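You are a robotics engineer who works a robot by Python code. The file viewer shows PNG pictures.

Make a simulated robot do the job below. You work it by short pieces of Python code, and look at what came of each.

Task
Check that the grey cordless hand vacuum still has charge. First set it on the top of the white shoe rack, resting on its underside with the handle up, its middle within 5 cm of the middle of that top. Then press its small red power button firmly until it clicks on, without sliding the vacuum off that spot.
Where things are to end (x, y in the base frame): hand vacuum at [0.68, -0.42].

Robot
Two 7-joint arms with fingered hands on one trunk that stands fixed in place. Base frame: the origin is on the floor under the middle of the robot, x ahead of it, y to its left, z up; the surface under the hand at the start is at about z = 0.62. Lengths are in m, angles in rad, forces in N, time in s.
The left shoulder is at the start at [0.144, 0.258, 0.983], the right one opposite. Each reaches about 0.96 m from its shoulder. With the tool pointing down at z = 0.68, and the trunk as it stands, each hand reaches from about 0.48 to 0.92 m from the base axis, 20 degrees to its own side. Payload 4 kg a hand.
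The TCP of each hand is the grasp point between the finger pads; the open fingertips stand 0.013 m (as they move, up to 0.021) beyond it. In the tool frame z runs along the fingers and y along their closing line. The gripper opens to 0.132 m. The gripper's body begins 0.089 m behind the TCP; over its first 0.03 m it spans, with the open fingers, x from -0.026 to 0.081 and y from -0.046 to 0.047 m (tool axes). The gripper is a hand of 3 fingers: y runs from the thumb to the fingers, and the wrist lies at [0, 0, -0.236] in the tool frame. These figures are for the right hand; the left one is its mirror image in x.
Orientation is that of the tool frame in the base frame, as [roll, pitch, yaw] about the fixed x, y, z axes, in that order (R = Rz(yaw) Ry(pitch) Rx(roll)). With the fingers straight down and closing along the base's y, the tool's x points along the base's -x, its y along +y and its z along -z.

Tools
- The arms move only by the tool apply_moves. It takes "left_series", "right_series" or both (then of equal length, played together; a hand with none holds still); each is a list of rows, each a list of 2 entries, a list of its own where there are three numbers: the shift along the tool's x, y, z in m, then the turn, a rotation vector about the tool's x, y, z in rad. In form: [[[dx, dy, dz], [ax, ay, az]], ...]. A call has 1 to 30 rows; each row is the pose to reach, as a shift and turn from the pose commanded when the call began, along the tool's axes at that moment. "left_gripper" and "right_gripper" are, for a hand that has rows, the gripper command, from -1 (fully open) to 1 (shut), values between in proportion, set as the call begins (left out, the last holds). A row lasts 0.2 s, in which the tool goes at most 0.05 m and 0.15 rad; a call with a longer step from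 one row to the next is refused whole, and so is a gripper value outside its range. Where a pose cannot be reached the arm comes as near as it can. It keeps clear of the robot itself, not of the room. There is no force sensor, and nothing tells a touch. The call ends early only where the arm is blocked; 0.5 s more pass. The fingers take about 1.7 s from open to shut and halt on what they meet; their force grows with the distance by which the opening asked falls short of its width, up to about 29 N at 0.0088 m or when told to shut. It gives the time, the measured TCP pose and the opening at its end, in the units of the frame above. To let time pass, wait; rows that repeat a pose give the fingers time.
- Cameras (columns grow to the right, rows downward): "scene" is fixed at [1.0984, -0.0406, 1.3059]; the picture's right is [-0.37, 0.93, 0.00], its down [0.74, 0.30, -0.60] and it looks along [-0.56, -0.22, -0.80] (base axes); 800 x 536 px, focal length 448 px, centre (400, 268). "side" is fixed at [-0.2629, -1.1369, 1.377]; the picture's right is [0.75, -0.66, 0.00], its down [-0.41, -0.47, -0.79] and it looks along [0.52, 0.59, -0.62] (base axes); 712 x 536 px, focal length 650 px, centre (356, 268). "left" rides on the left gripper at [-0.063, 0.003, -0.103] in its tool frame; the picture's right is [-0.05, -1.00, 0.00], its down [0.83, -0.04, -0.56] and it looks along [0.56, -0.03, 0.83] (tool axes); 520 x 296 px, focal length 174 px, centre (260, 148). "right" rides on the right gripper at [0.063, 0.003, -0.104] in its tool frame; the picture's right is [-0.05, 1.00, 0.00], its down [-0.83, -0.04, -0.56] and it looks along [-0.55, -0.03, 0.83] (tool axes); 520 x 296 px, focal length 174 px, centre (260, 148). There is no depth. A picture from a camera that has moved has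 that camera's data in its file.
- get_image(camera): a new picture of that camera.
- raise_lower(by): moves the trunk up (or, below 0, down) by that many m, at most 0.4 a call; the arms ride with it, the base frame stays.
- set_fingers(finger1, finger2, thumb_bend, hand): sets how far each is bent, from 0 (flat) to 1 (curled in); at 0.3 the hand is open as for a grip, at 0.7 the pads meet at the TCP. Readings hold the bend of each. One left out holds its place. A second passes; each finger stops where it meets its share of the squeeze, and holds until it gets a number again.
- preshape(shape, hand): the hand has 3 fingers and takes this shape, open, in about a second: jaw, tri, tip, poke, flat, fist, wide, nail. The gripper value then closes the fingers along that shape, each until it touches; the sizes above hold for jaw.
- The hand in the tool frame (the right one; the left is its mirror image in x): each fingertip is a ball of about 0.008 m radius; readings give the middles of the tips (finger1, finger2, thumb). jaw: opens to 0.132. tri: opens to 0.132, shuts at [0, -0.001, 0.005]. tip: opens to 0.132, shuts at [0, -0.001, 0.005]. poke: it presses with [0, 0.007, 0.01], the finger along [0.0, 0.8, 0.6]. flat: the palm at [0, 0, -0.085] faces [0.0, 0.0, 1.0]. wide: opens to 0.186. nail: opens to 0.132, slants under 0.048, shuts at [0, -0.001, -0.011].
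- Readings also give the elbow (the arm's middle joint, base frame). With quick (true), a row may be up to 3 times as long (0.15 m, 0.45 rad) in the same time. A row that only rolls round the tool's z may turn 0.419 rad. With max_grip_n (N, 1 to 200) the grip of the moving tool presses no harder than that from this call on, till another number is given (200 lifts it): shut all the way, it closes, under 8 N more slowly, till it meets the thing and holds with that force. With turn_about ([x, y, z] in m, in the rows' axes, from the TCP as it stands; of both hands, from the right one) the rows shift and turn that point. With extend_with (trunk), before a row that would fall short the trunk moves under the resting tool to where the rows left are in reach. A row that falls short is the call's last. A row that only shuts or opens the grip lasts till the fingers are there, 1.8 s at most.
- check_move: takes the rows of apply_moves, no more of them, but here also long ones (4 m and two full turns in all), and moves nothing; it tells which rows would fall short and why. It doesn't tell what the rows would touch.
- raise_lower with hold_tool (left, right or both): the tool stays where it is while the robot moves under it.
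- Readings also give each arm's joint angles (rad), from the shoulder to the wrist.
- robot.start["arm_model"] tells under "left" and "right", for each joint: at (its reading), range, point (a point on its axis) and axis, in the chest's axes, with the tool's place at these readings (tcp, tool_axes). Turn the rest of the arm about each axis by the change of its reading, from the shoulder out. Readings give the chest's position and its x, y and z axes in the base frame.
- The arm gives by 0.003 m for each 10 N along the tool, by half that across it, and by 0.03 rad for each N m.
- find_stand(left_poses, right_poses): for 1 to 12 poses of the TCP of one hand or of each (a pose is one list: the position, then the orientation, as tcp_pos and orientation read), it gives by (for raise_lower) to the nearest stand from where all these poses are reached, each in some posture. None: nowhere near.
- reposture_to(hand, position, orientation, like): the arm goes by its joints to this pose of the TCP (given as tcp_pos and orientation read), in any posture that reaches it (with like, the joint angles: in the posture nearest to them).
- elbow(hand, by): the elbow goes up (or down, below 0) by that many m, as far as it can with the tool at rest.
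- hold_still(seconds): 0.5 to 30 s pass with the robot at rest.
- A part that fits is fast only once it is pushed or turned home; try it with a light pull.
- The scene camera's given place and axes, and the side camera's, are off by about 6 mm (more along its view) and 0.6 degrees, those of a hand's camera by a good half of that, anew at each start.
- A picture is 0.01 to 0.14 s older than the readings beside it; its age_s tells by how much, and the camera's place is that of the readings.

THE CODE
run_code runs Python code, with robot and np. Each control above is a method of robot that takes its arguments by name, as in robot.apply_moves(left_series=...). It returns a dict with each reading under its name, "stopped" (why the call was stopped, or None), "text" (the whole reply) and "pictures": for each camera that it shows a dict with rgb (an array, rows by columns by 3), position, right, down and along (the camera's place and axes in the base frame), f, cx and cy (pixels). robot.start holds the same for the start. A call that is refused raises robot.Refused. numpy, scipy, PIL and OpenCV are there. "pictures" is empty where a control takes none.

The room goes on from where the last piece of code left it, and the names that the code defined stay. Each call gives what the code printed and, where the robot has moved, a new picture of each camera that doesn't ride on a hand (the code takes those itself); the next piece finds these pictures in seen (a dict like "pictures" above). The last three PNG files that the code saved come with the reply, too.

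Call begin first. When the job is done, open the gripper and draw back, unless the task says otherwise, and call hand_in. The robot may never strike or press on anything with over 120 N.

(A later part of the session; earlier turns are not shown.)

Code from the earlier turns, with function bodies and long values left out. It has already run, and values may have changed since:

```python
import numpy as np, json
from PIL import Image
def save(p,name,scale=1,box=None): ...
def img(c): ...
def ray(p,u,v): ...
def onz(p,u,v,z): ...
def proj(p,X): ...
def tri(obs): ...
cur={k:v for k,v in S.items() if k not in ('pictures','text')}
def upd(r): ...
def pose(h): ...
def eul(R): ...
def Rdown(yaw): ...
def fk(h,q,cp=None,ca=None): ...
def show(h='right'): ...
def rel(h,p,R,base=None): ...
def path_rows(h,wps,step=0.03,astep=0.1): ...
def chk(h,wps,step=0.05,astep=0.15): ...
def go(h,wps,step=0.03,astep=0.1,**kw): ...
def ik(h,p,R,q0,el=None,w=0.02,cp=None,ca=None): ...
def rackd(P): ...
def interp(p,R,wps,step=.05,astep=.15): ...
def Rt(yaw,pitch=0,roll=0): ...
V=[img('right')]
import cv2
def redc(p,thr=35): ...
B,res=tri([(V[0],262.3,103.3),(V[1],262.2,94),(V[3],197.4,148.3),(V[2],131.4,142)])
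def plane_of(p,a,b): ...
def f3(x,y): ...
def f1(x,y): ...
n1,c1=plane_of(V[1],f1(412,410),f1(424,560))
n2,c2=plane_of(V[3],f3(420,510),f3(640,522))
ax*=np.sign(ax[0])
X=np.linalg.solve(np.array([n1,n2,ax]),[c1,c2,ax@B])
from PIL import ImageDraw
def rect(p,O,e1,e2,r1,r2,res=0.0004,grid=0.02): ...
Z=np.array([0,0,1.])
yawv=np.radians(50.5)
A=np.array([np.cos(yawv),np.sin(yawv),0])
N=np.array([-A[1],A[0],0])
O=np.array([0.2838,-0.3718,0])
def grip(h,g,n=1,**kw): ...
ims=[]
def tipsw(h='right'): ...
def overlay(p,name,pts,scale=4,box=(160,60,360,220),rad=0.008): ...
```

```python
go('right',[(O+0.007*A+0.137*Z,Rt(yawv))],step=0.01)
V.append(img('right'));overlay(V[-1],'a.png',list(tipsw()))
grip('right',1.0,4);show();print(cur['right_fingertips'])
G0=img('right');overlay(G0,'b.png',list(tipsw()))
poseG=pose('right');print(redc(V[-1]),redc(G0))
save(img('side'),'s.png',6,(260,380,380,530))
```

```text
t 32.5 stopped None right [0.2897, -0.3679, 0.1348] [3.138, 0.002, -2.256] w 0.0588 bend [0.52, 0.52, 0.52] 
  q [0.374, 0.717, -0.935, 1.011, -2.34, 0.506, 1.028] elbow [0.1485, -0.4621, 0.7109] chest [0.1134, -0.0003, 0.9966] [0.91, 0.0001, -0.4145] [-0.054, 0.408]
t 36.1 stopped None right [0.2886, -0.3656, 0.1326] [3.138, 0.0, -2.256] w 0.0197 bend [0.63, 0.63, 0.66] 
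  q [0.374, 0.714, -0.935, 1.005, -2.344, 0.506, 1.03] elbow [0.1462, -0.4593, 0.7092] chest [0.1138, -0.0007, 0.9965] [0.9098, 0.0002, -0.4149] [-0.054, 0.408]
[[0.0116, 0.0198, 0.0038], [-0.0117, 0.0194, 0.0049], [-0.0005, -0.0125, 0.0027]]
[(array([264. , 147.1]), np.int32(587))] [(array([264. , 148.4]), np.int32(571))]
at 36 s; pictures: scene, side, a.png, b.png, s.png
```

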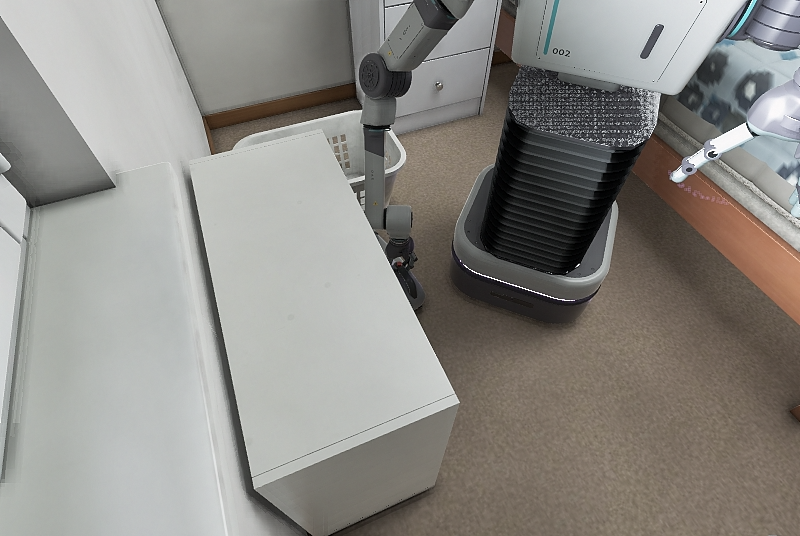

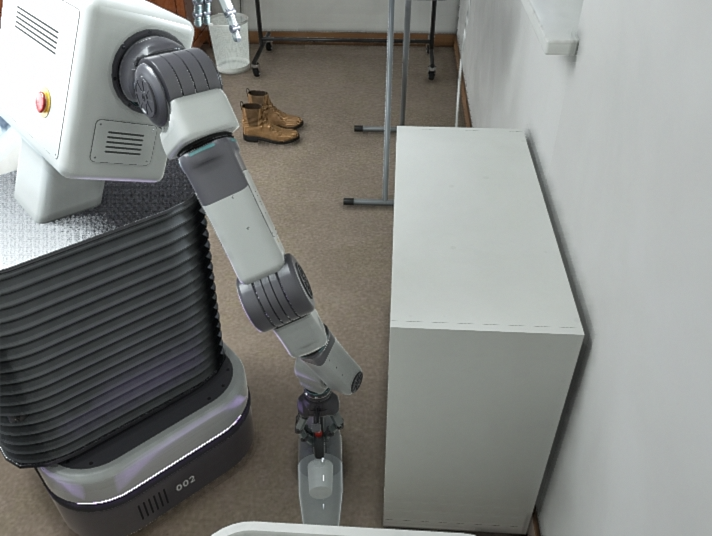

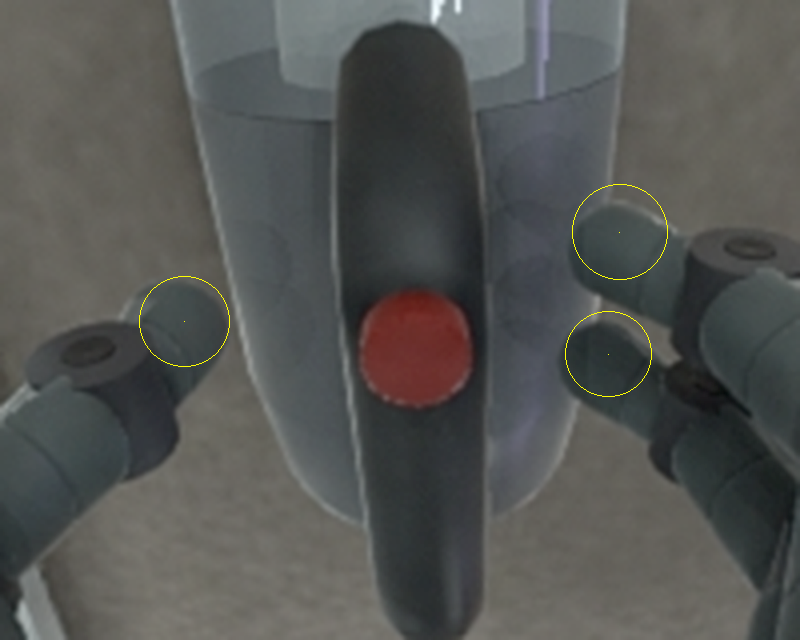

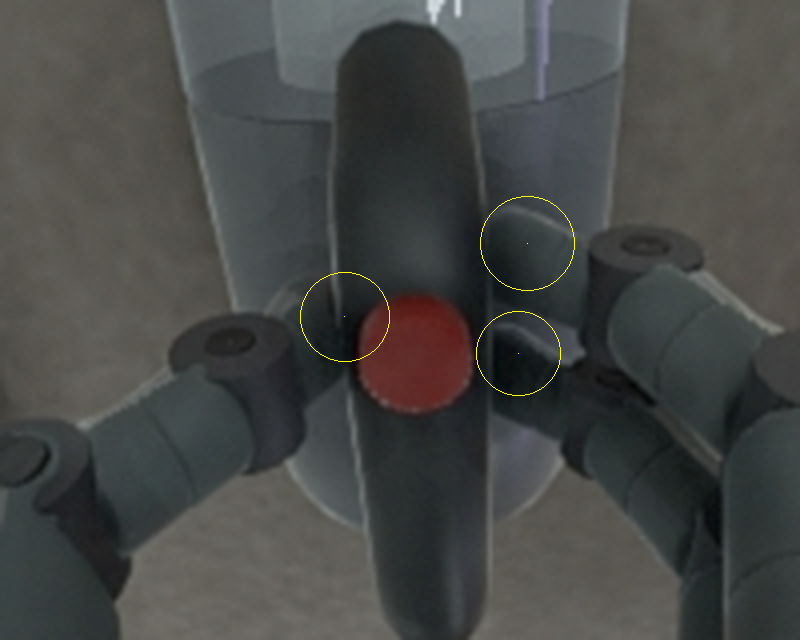

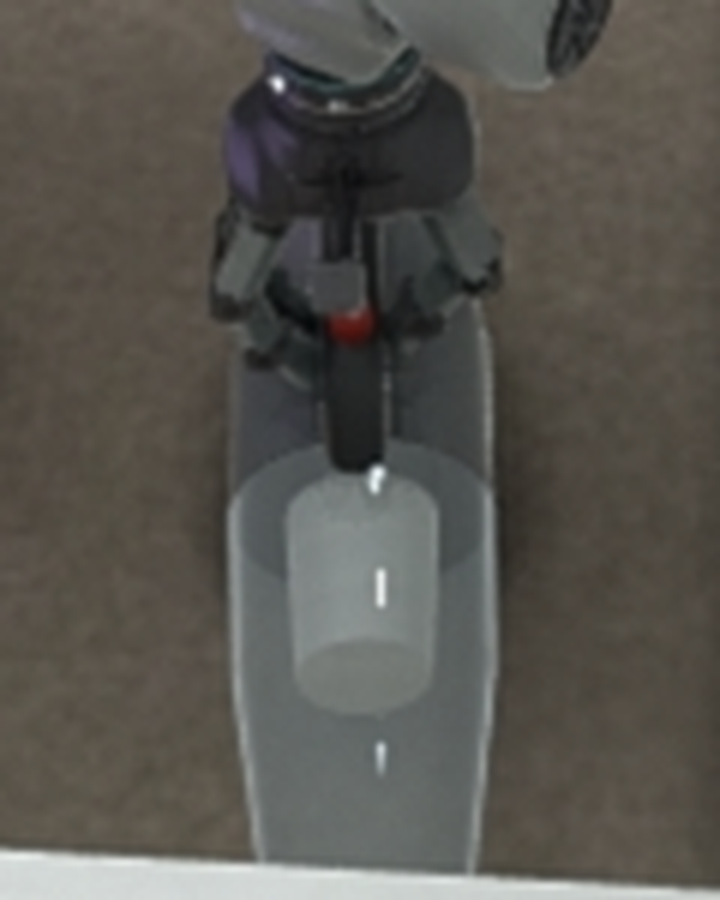

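```python
go('right',[(O+0.007*A+0.167*Z,Rt(yawv))],step=0.005)
print(cur['right_fingertips'])
G1=img('right');print(redc(G1));overlay(G1,'b.png',list(tipsw()),box=(160,0,360,240))
save(img('side'),'s.png',6,(260,380,380,530))
```

```text
t 38.5 stopped None right [0.2896, -0.368, 0.165] [3.139, 0.002, -2.26] w 0.0196 bend [0.63, 0.64, 0.67] 
  q [0.346, 0.808, -0.934, 1.178, -2.393, 0.567, 1.14] elbow [0.1428, -0.4843, 0.7305] chest [0.113, -0.0013, 0.9989] [0.911, 0.0003, -0.4125] [-0.054, 0.408]
[[0.0125, 0.0205, 0.0048], [-0.0122, 0.0177, 0.0039], [-0.0002, -0.0121, 0.003]]
[(array([264.1, 145. ]), np.int32(643))]
at 39 s; pictures: scene, side, b.png, s.png
```

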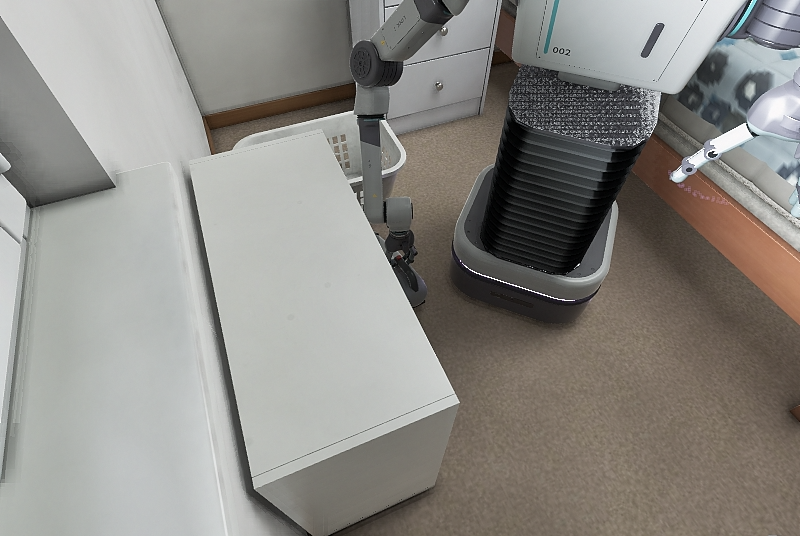

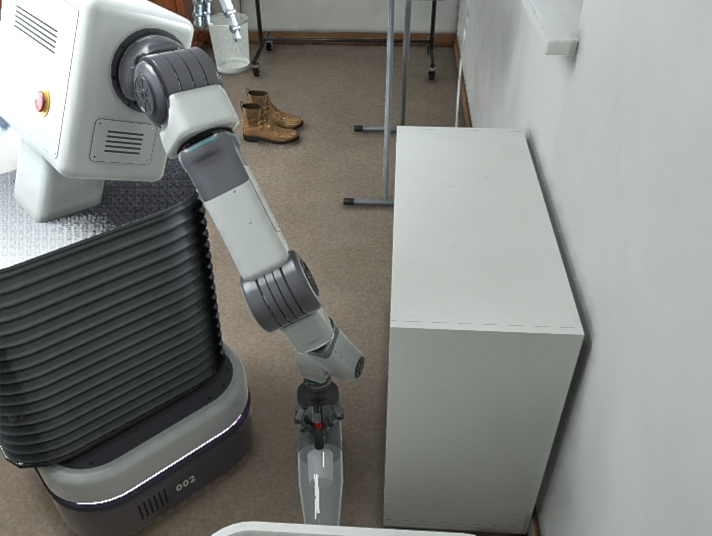

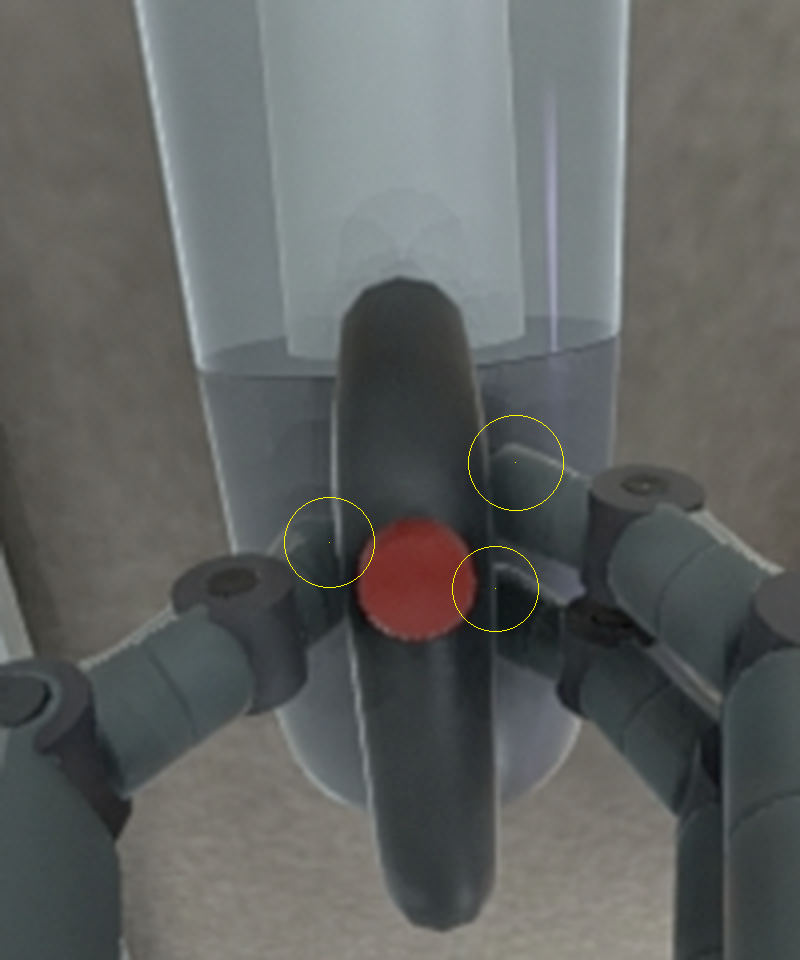

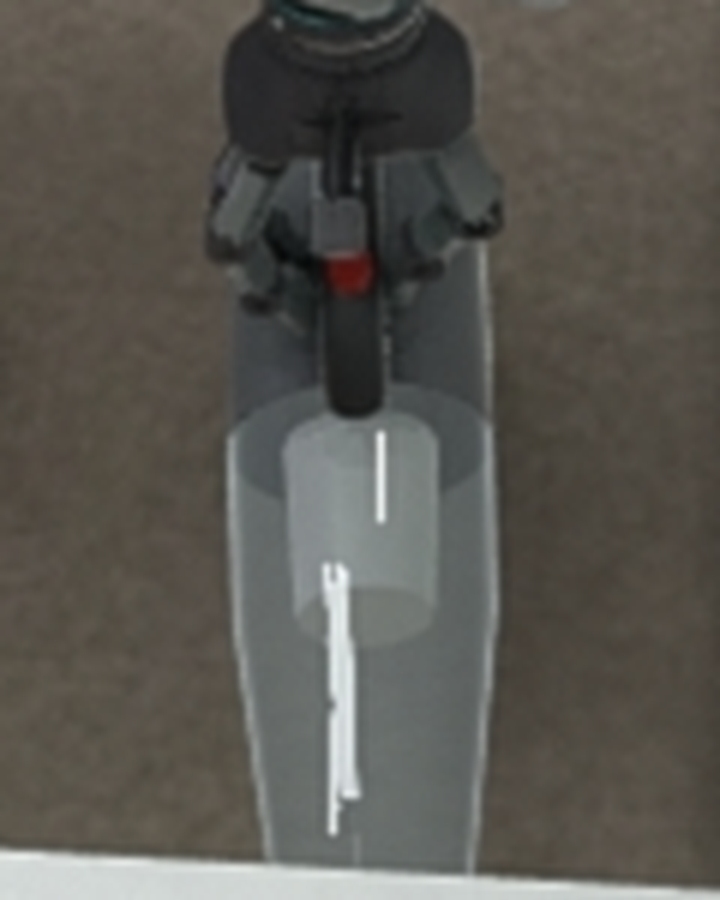

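```python
go('right',[(O+0.007*A+0.197*Z,Rt(yawv))],step=0.005)
print(cur['right_fingertips'])
G2=img('right');print(redc(G2))
def strip(ps,name,box=(200,0,330,270),scale=3):
    w=(box[2]-box[0])*scale;im=Image.new('RGB',(w*len(ps),(box[3]-box[1])*scale))
    for i,p in enumerate(ps):
        im.paste(Image.fromarray(p['rgb']).crop(box).resize((w,im.height),Image.LANCZOS).point(lambda x:int(255*(x/255)**0.75)),(i*w,0))
    im.save(name)
strip([G0,G1,G2],'a.png')
L=img('left');save(L,'l.png',2)
```

```text
t 40.1 stopped None right [0.2895, -0.3654, 0.1954] [3.14, 0.005, -2.259] w 0.0182 bend [0.62, 0.65, 0.67] 
  q [0.309, 0.887, -0.911, 1.326, -2.429, 0.621, 1.216] elbow [0.1375, -0.5059, 0.749] chest [0.1129, -0.0014, 0.9989] [0.911, 0.0004, -0.4124] [-0.054, 0.408]
[[0.0125, 0.0205, 0.0048], [-0.0129, 0.0171, 0.0034], [-0.0002, -0.0121, 0.003]]
[(array([264.2, 140.9]), np.int32(631))]
at 40 s; pictures: scene, side, a.png, l.png
```

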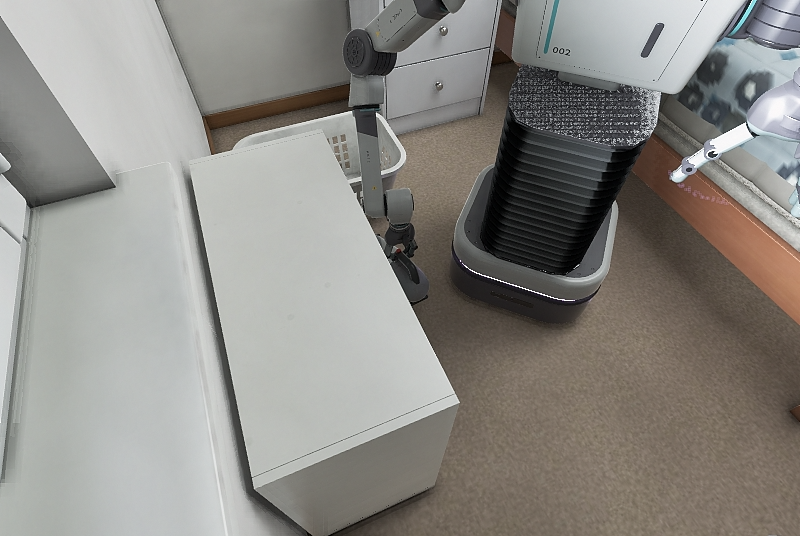

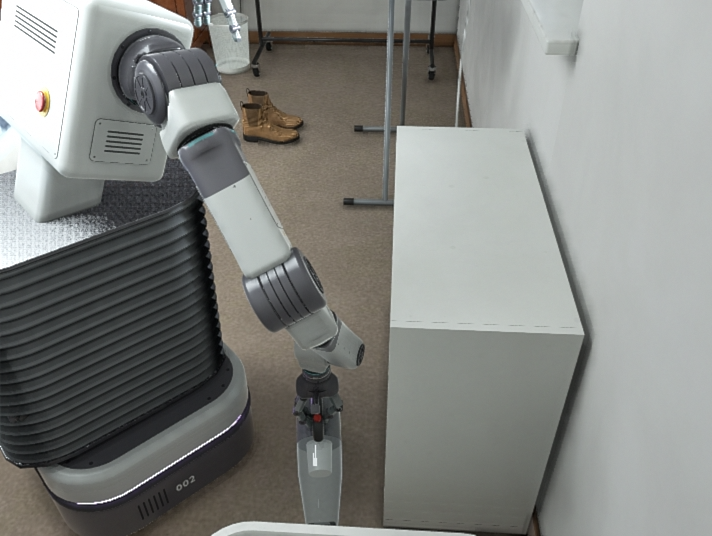

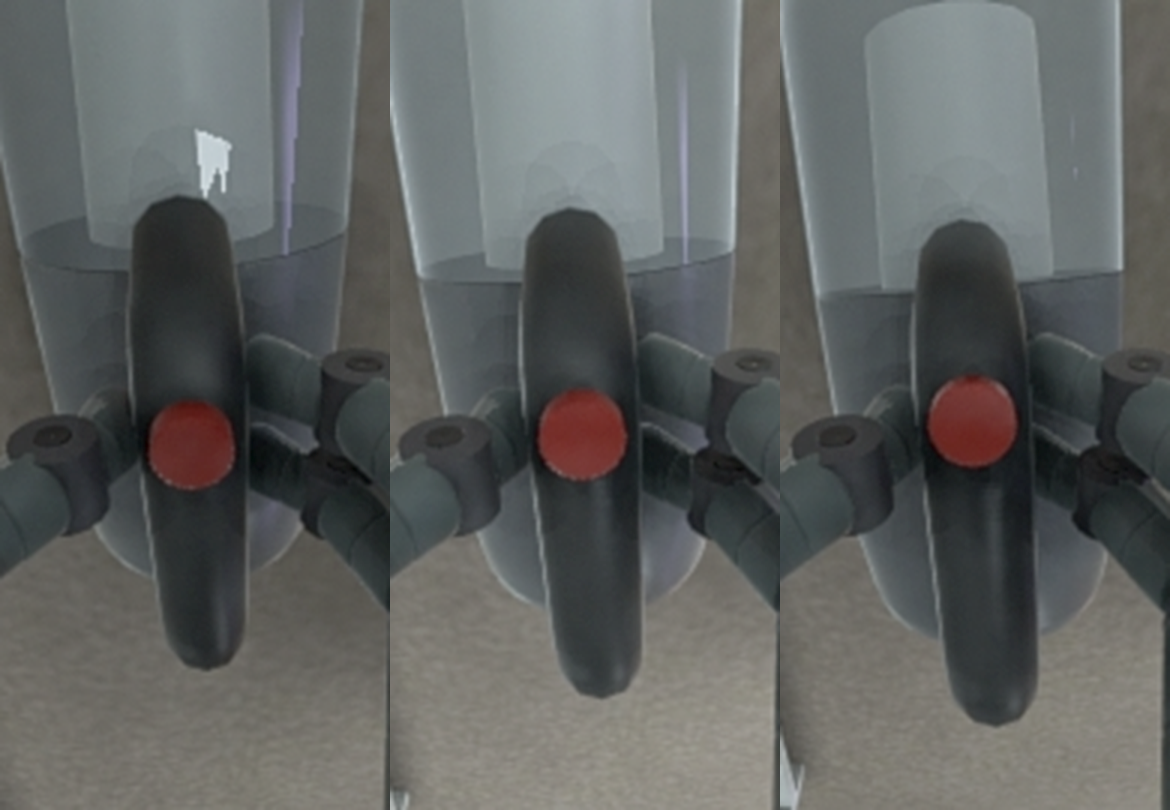

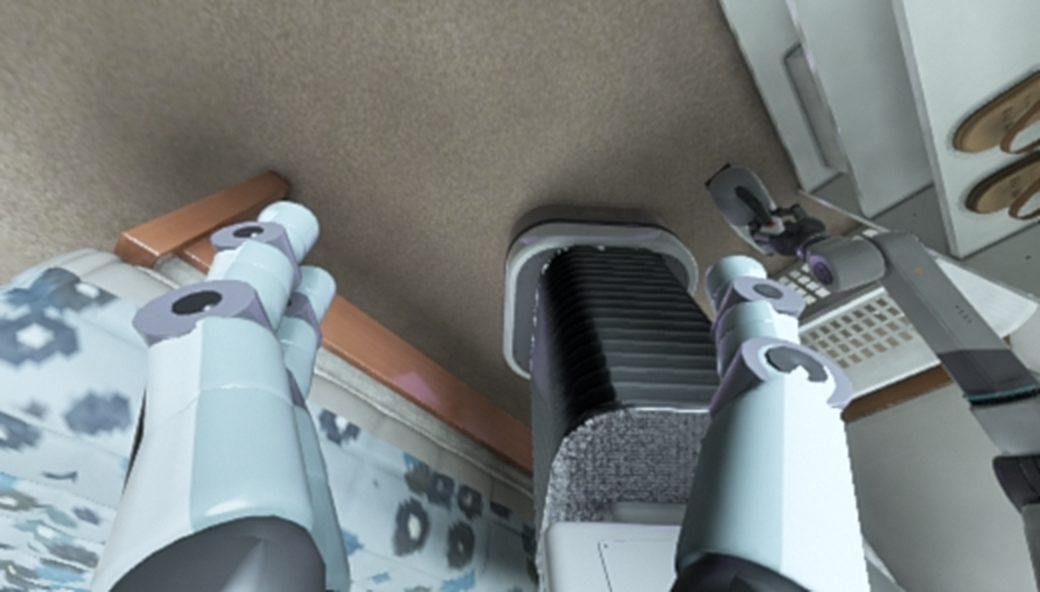

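```python
go('right',[(O+0.007*A+0.150*Z,Rt(yawv))],step=0.006)
go('right',[(O+0.007*A+0.134*Z,Rt(yawv))],step=0.004)
G3=img('right');print(redc(G3),cur['right_fingertips'])
strip([G0,G2,G3],'a.png')
```

```text
t 42.2 stopped None right [0.2895, -0.3686, 0.1476] [3.138, -0.003, -2.259] w 0.018 bend [0.63, 0.65, 0.67] 
  q [0.358, 0.757, -0.932, 1.089, -2.375, 0.541, 1.086] elbow [0.1438, -0.4713, 0.7161] chest [0.113, -0.0013, 0.9989] [0.911, 0.0002, -0.4125] [-0.054, 0.408]
t 43.6 stopped None right [0.2892, -0.3657, 0.134] [3.141, 0.0, -2.26] w 0.0174 bend [0.64, 0.65, 0.67] 
  q [0.375, 0.707, -0.939, 0.991, -2.34, 0.496, 1.026] elbow [0.1491, -0.4606, 0.7082] chest [0.1129, -0.0012, 0.9989] [0.911, 0.0002, -0.4124] [-0.054, 0.408]
[(array([263.9, 151.3]), np.int32(629))] [[0.012, 0.0181, 0.004], [-0.0122, 0.0158, 0.0046], [-0.0003, -0.0111, 0.0033]]
at 44 s; pictures: scene, side, a.png
```

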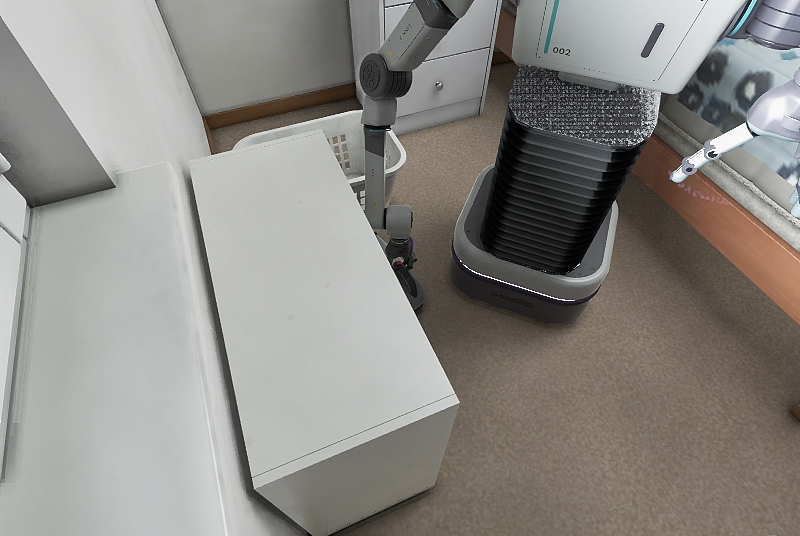

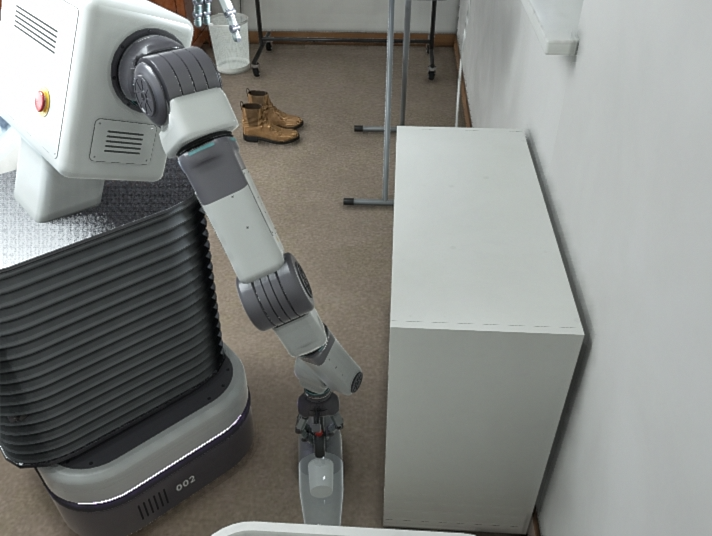

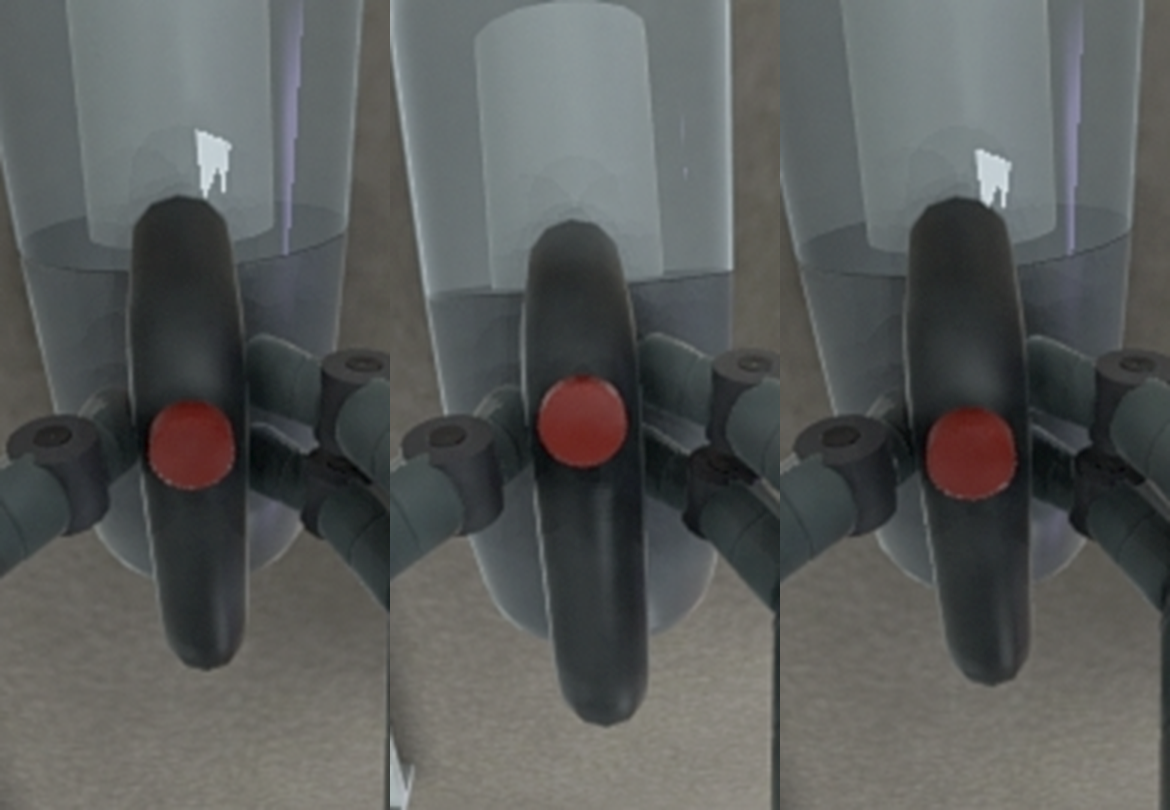

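```python
go('right',[(O+0.007*A+0.130*Z,Rt(yawv))],step=0.002)
grip('right',0.55,3);grip('right',0.15,2);show()
G4=img('right');print(redc(G4),cur['right_fingertips'])
c=redc(G4)[0][0];b=onz(G4,*c,0.154);print('button',b,(b-O)@A,(b-O)@N)
strip([G0,G3,G4],'a.png')
```

```text
t 44.2 stopped None right [0.2905, -0.3659, 0.1278] [3.141, 0.0, -2.26] w 0.0173 bend [0.64, 0.65, 0.67] 
  q [0.382, 0.693, -0.941, 0.967, -2.334, 0.489, 1.012] elbow [0.1532, -0.458, 0.7062] chest [0.113, -0.0012, 0.9989] [0.9109, 0.0002, -0.4125] [-0.054, 0.408]
t 46.8 stopped None right [0.2902, -0.3664, 0.128] [-3.141, 0.005, -2.259] w 0.0555 bend [0.53, 0.53, 0.53] 
  q [0.38, 0.693, -0.942, 0.965, -2.327, 0.483, 1.004] elbow [0.1515, -0.4547, 0.7088] chest [0.1114, -0.0015, 0.9991] [0.9112, 0.0001, -0.412] [-0.054, 0.408]
[(array([264. , 152.8]), np.int32(632))] [[0.0117, 0.0353, 0.005], [-0.0114, 0.0359, 0.0054], [0.0005, -0.0372, 0.0038]]
button [ 0.2847 -0.3699  0.154 ] 0.0020040284325958816 0.0005317524795217866
at 47 s; pictures: scene, side, a.png
```

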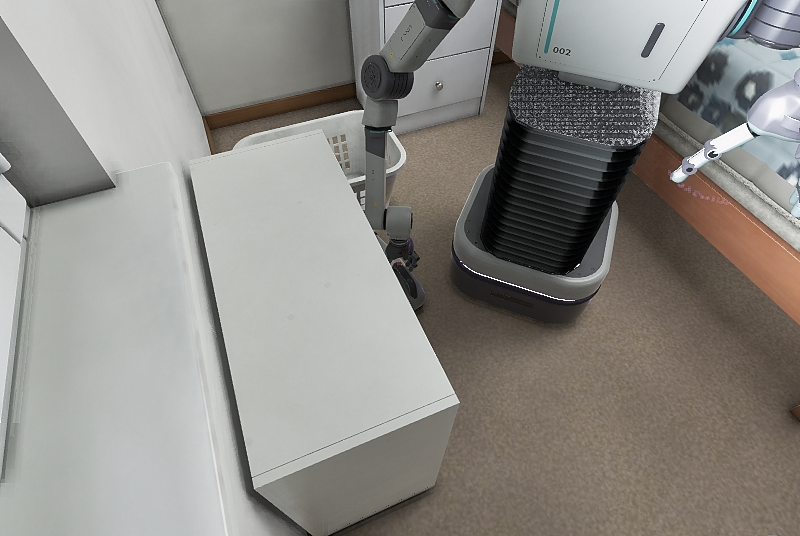

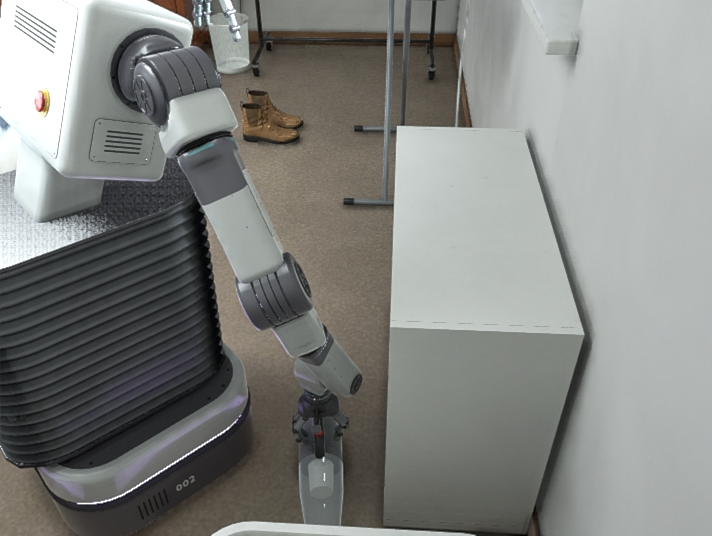

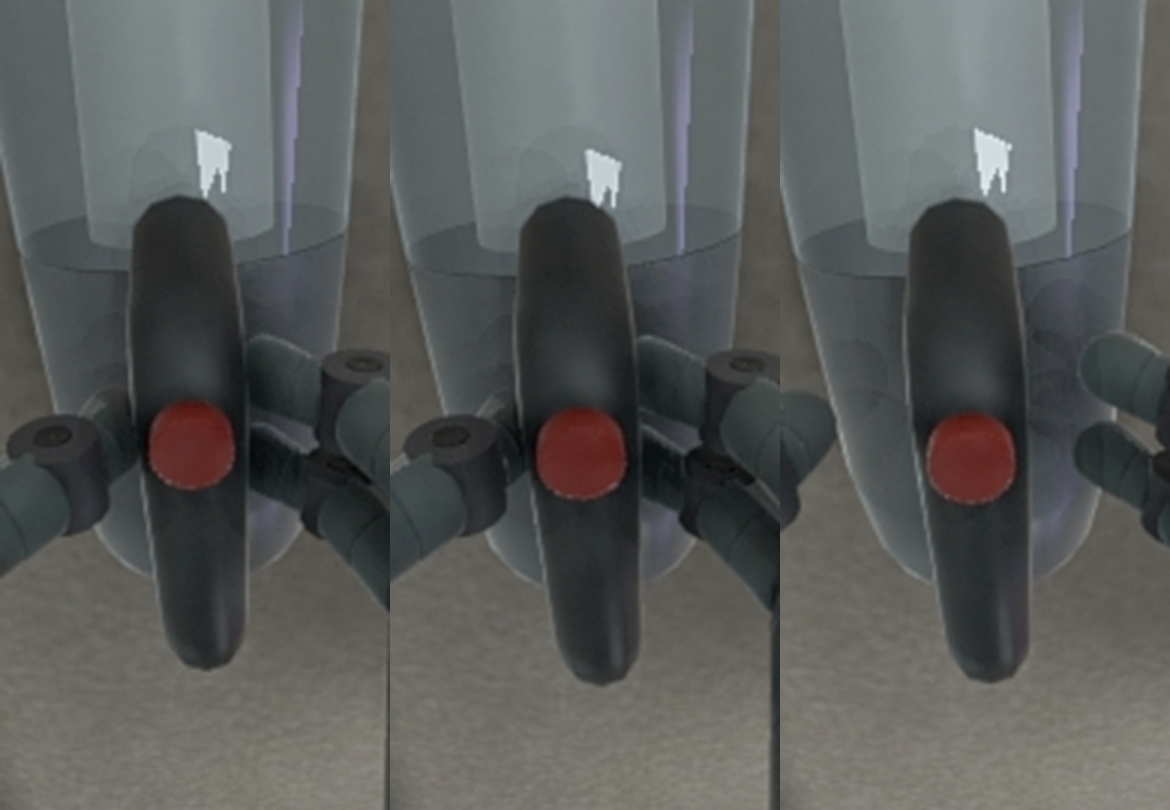

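```python
go('right',[(O+0.001*A+0.001*N+0.122*Z,Rt(yawv))],step=0.003)
G5=img('right')
grip('right',0.65,3);print(cur['right_width'],cur['right_fingertips'])
grip('right',1.0,4);show();print(cur['right_fingertips'])
G6=img('right');print(redc(G5),redc(G6))
strip([G4,G5,G6],'a.png')
save(img('side'),'s.png',6,(260,380,380,530))
```

```text
t 48.0 stopped None right [0.2856, -0.371, 0.1212] [3.14, 0.005, -2.259] w 0.0556 bend [0.53, 0.53, 0.53] 
  q [0.384, 0.675, -0.946, 0.911, -2.288, 0.454, 0.955] elbow [0.1533, -0.4504, 0.703] chest [0.1114, -0.0015, 0.9991] [0.9112, 0.0001, -0.4121] [-0.054, 0.408]
0.0228 [[0.0123, 0.0207, 0.006], [-0.0122, 0.0192, 0.0042], [0.0005, -0.0209, 0.0043]]
t 51.4 stopped None right [0.2854, -0.3713, 0.1192] [3.138, 0.003, -2.261] w 0.0068 bend [0.64, 0.72, 0.72] 
  q [0.387, 0.667, -0.948, 0.895, -2.274, 0.45, 0.939] elbow [0.153, -0.4494, 0.7004] chest [0.1118, -0.002, 0.9989] [0.911, 0.0002, -0.4125] [-0.054, 0.408]
[[0.012, 0.0183, 0.0043], [-0.0122, 0.0038, 0.0021], [-0.0001, -0.005, 0.002]]
[(array([263.2, 170.6]), np.int32(658))] [(array([268.2, 173.6]), np.int32(692))]
at 51 s; pictures: scene, side, a.png, s.png
```

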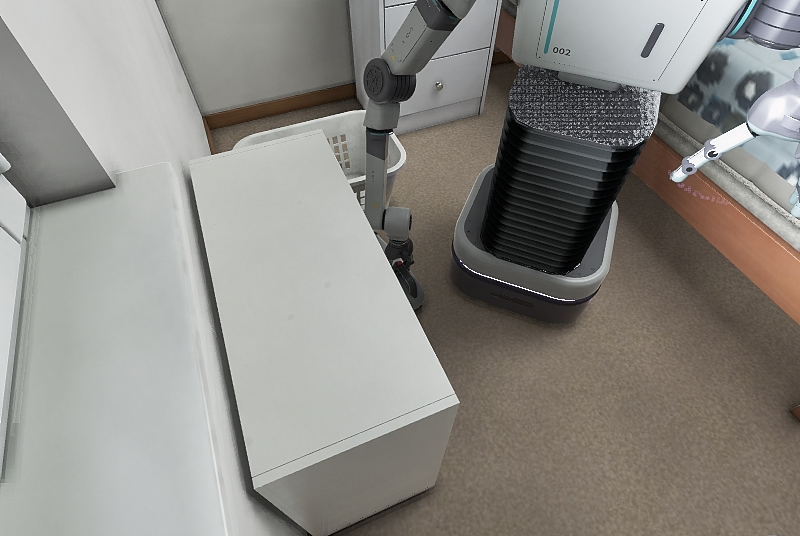

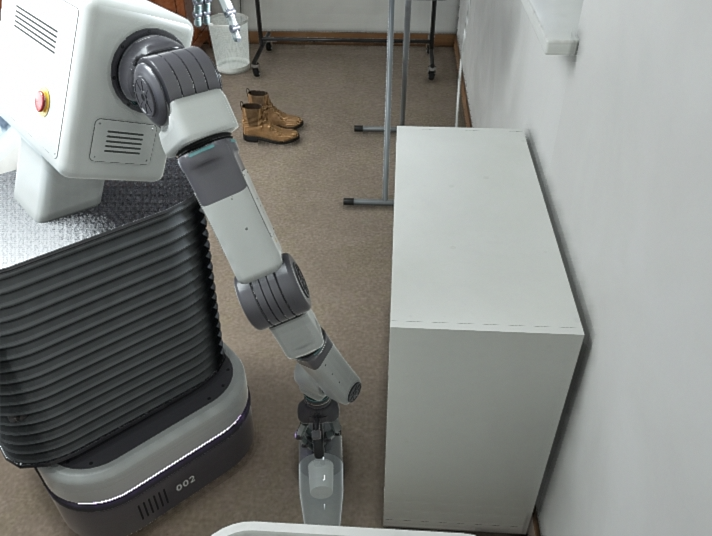

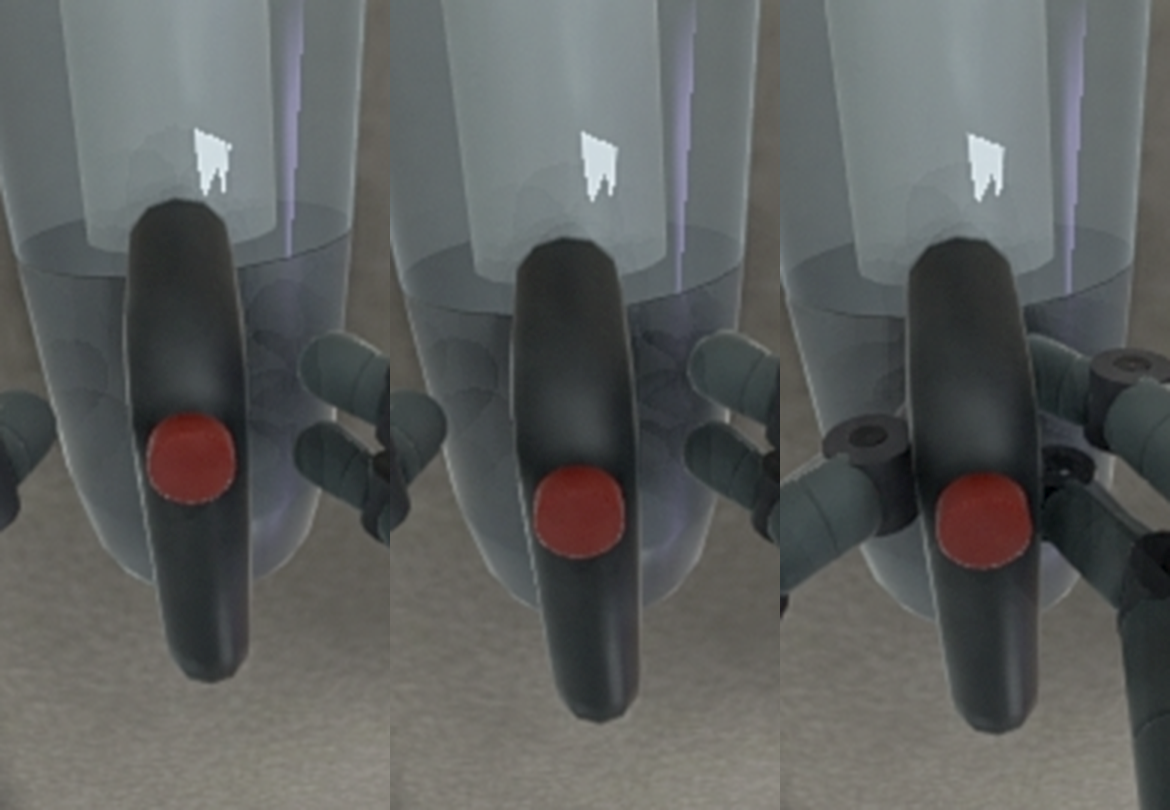

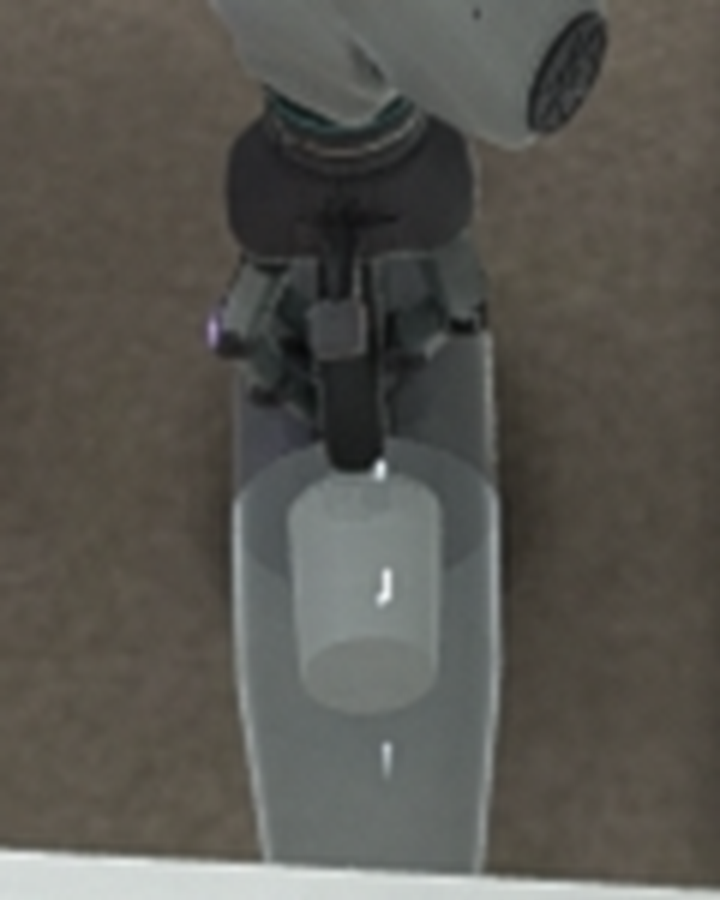

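```python
H=[G6]
for z in (0.152,0.182):
    go('right',[(O+0.001*A+0.001*N+z*Z,Rt(yawv))],step=0.005)
    H.append(img('right'));print(cur['right_fingertips'],redc(H[-1]))
strip(H,'a.png',box=(200,0,330,296))
save(img('side'),'s.png',6,(260,380,380,530))
```

```text
t 53.1 stopped None right [0.2871, -0.3715, 0.1509] [-3.139, 0.004, -2.26] w 0.006 bend [0.64, 0.73, 0.72] 
  q [0.358, 0.771, -0.949, 1.093, -2.363, 0.522, 1.093] elbow [0.1452, -0.4776, 0.7191] chest [0.1115, -0.0008, 0.9997] [0.9116, 0.0004, -0.411] [-0.054, 0.408]
[[0.0126, 0.0165, 0.0056], [-0.0123, 0.0029, 0.002], [-0.0003, -0.0049, 0.0021]] [(array([266.9, 167.3]), np.int32(743))]
t 54.5 stopped None right [0.2844, -0.3713, 0.1821] [-3.141, 0.003, -2.257] w 0.0052 bend [0.65, 0.73, 0.72] 
  q [0.318, 0.859, -0.927, 1.257, -2.414, 0.581, 1.185] elbow [0.1378, -0.4997, 0.7463] chest [0.1113, -0.0009, 0.9998] [0.9117, 0.0004, -0.4108] [-0.054, 0.408]
[[0.0126, 0.0165, 0.0056], [-0.0123, 0.0029, 0.002], [-0.0003, -0.0049, 0.0021]] [(array([266.3, 166.9]), np.int32(774))]
at 55 s; pictures: scene, side, a.png, s.png
```

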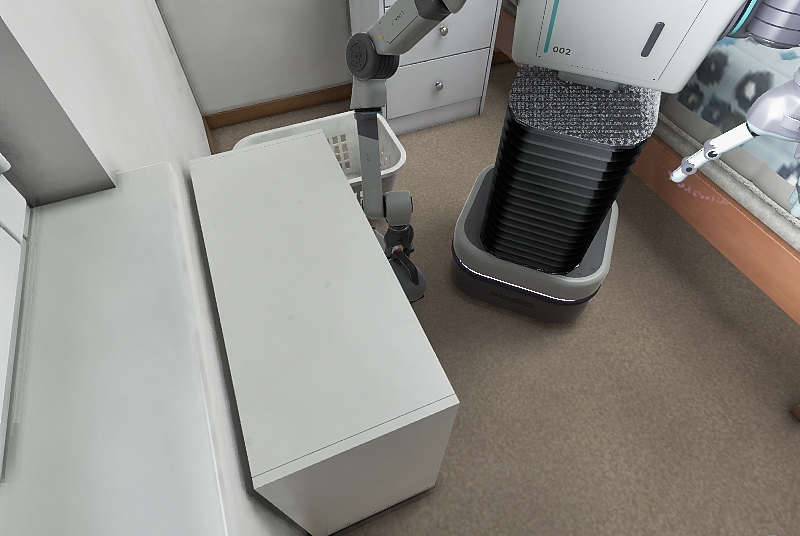

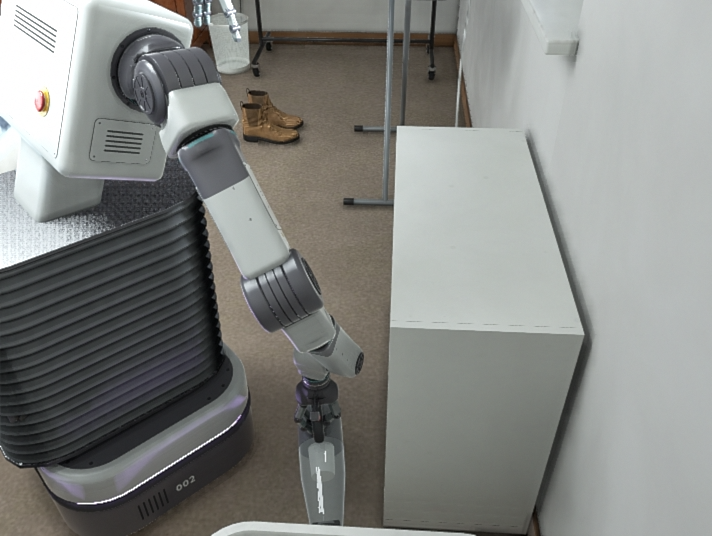

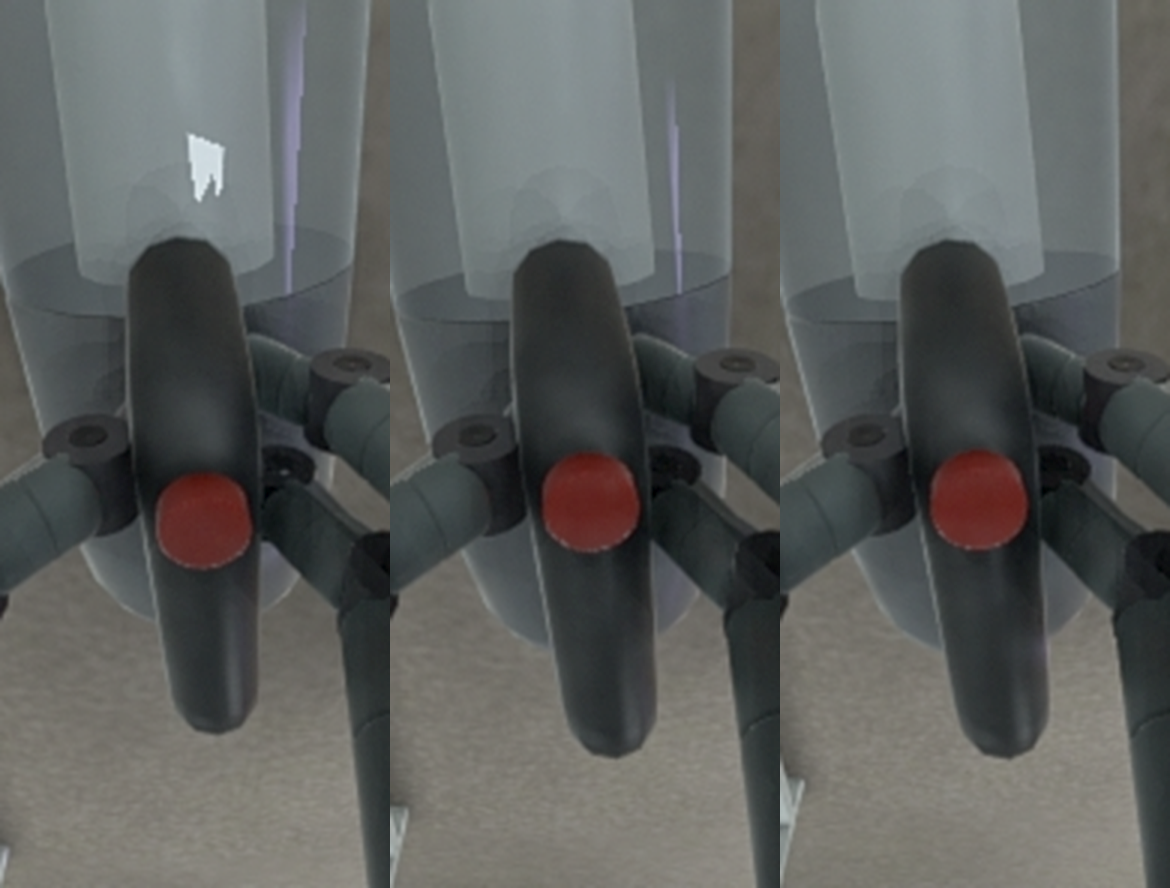

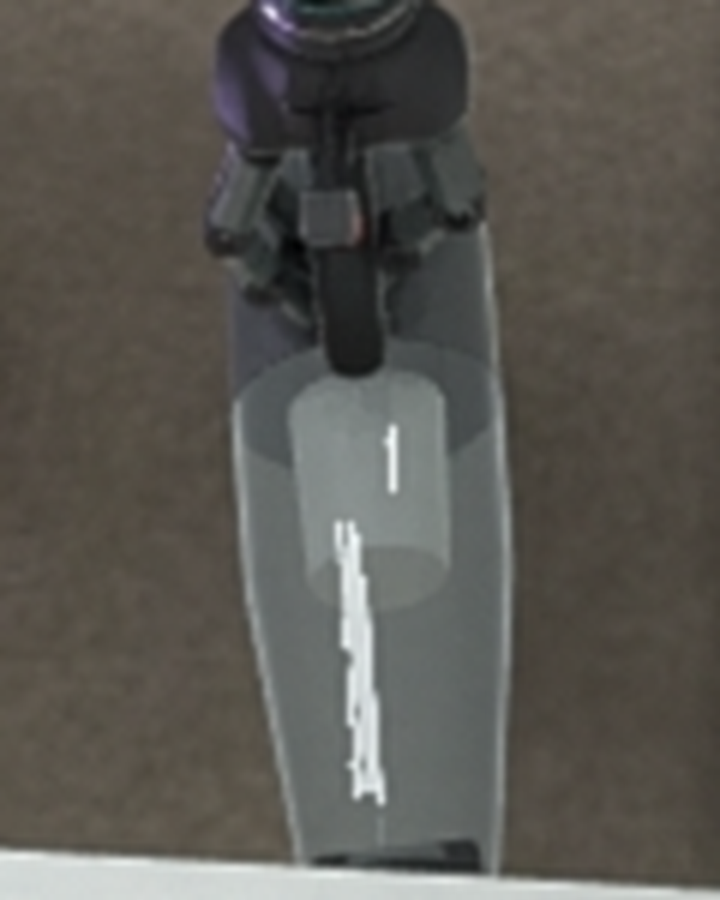

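```python
upd(robot.hold_still(seconds=2));H.append(img('right'))
yc=np.radians(43)
go('right',[([0.295,-0.36,0.25],Rt(yawv)),([0.335,-0.32,0.36],Rt(yc))],step=0.014,astep=0.03)
H.append(img('right'));print(cur['right_fingertips'],[redc(h) for h in H[-3:]]);print(rackd(np.array(cur['right_elbow'])))
strip(H[-3:],'a.png',box=(200,0,330,296))
chk('right',[([0.42,-0.25,0.55],None),([0.49,-0.2,0.84],None),([0.731,-0.371,0.84],None),([0.731,-0.371,0.745],None)])
```

```text
t 59.7 stopped None right [0.3351, -0.3188, 0.3601] [-3.136, 0.001, -2.388] w 0.0051 bend [0.65, 0.73, 0.72] 
  q [0.286, 1.147, -0.77, 1.925, -2.435, 0.997, 1.592] elbow [0.1446, -0.5598, 0.8186] chest [0.1119, -0.0018, 0.9977] [0.91, 0.0003, -0.4146] [-0.054, 0.408]
[[0.0119, 0.0156, 0.0038], [-0.0125, 0.0029, 0.0022], [-0.0002, -0.0056, 0.0037]] [[(array([266.3, 166.9]), np.int32(774))], [(array([265.9, 166.8]), np.int32(790))], [(array([264.4, 166.3]), np.int32(792))]]
0.1213395236516116
20 every row is in reach
right fingertips at the last pose, as now bent (base frame): [[0.711, -0.367, 0.741], [0.738, -0.361, 0.743], [0.735, -0.375, 0.742]]
at 60 s; pictures: scene, side, a.png
```

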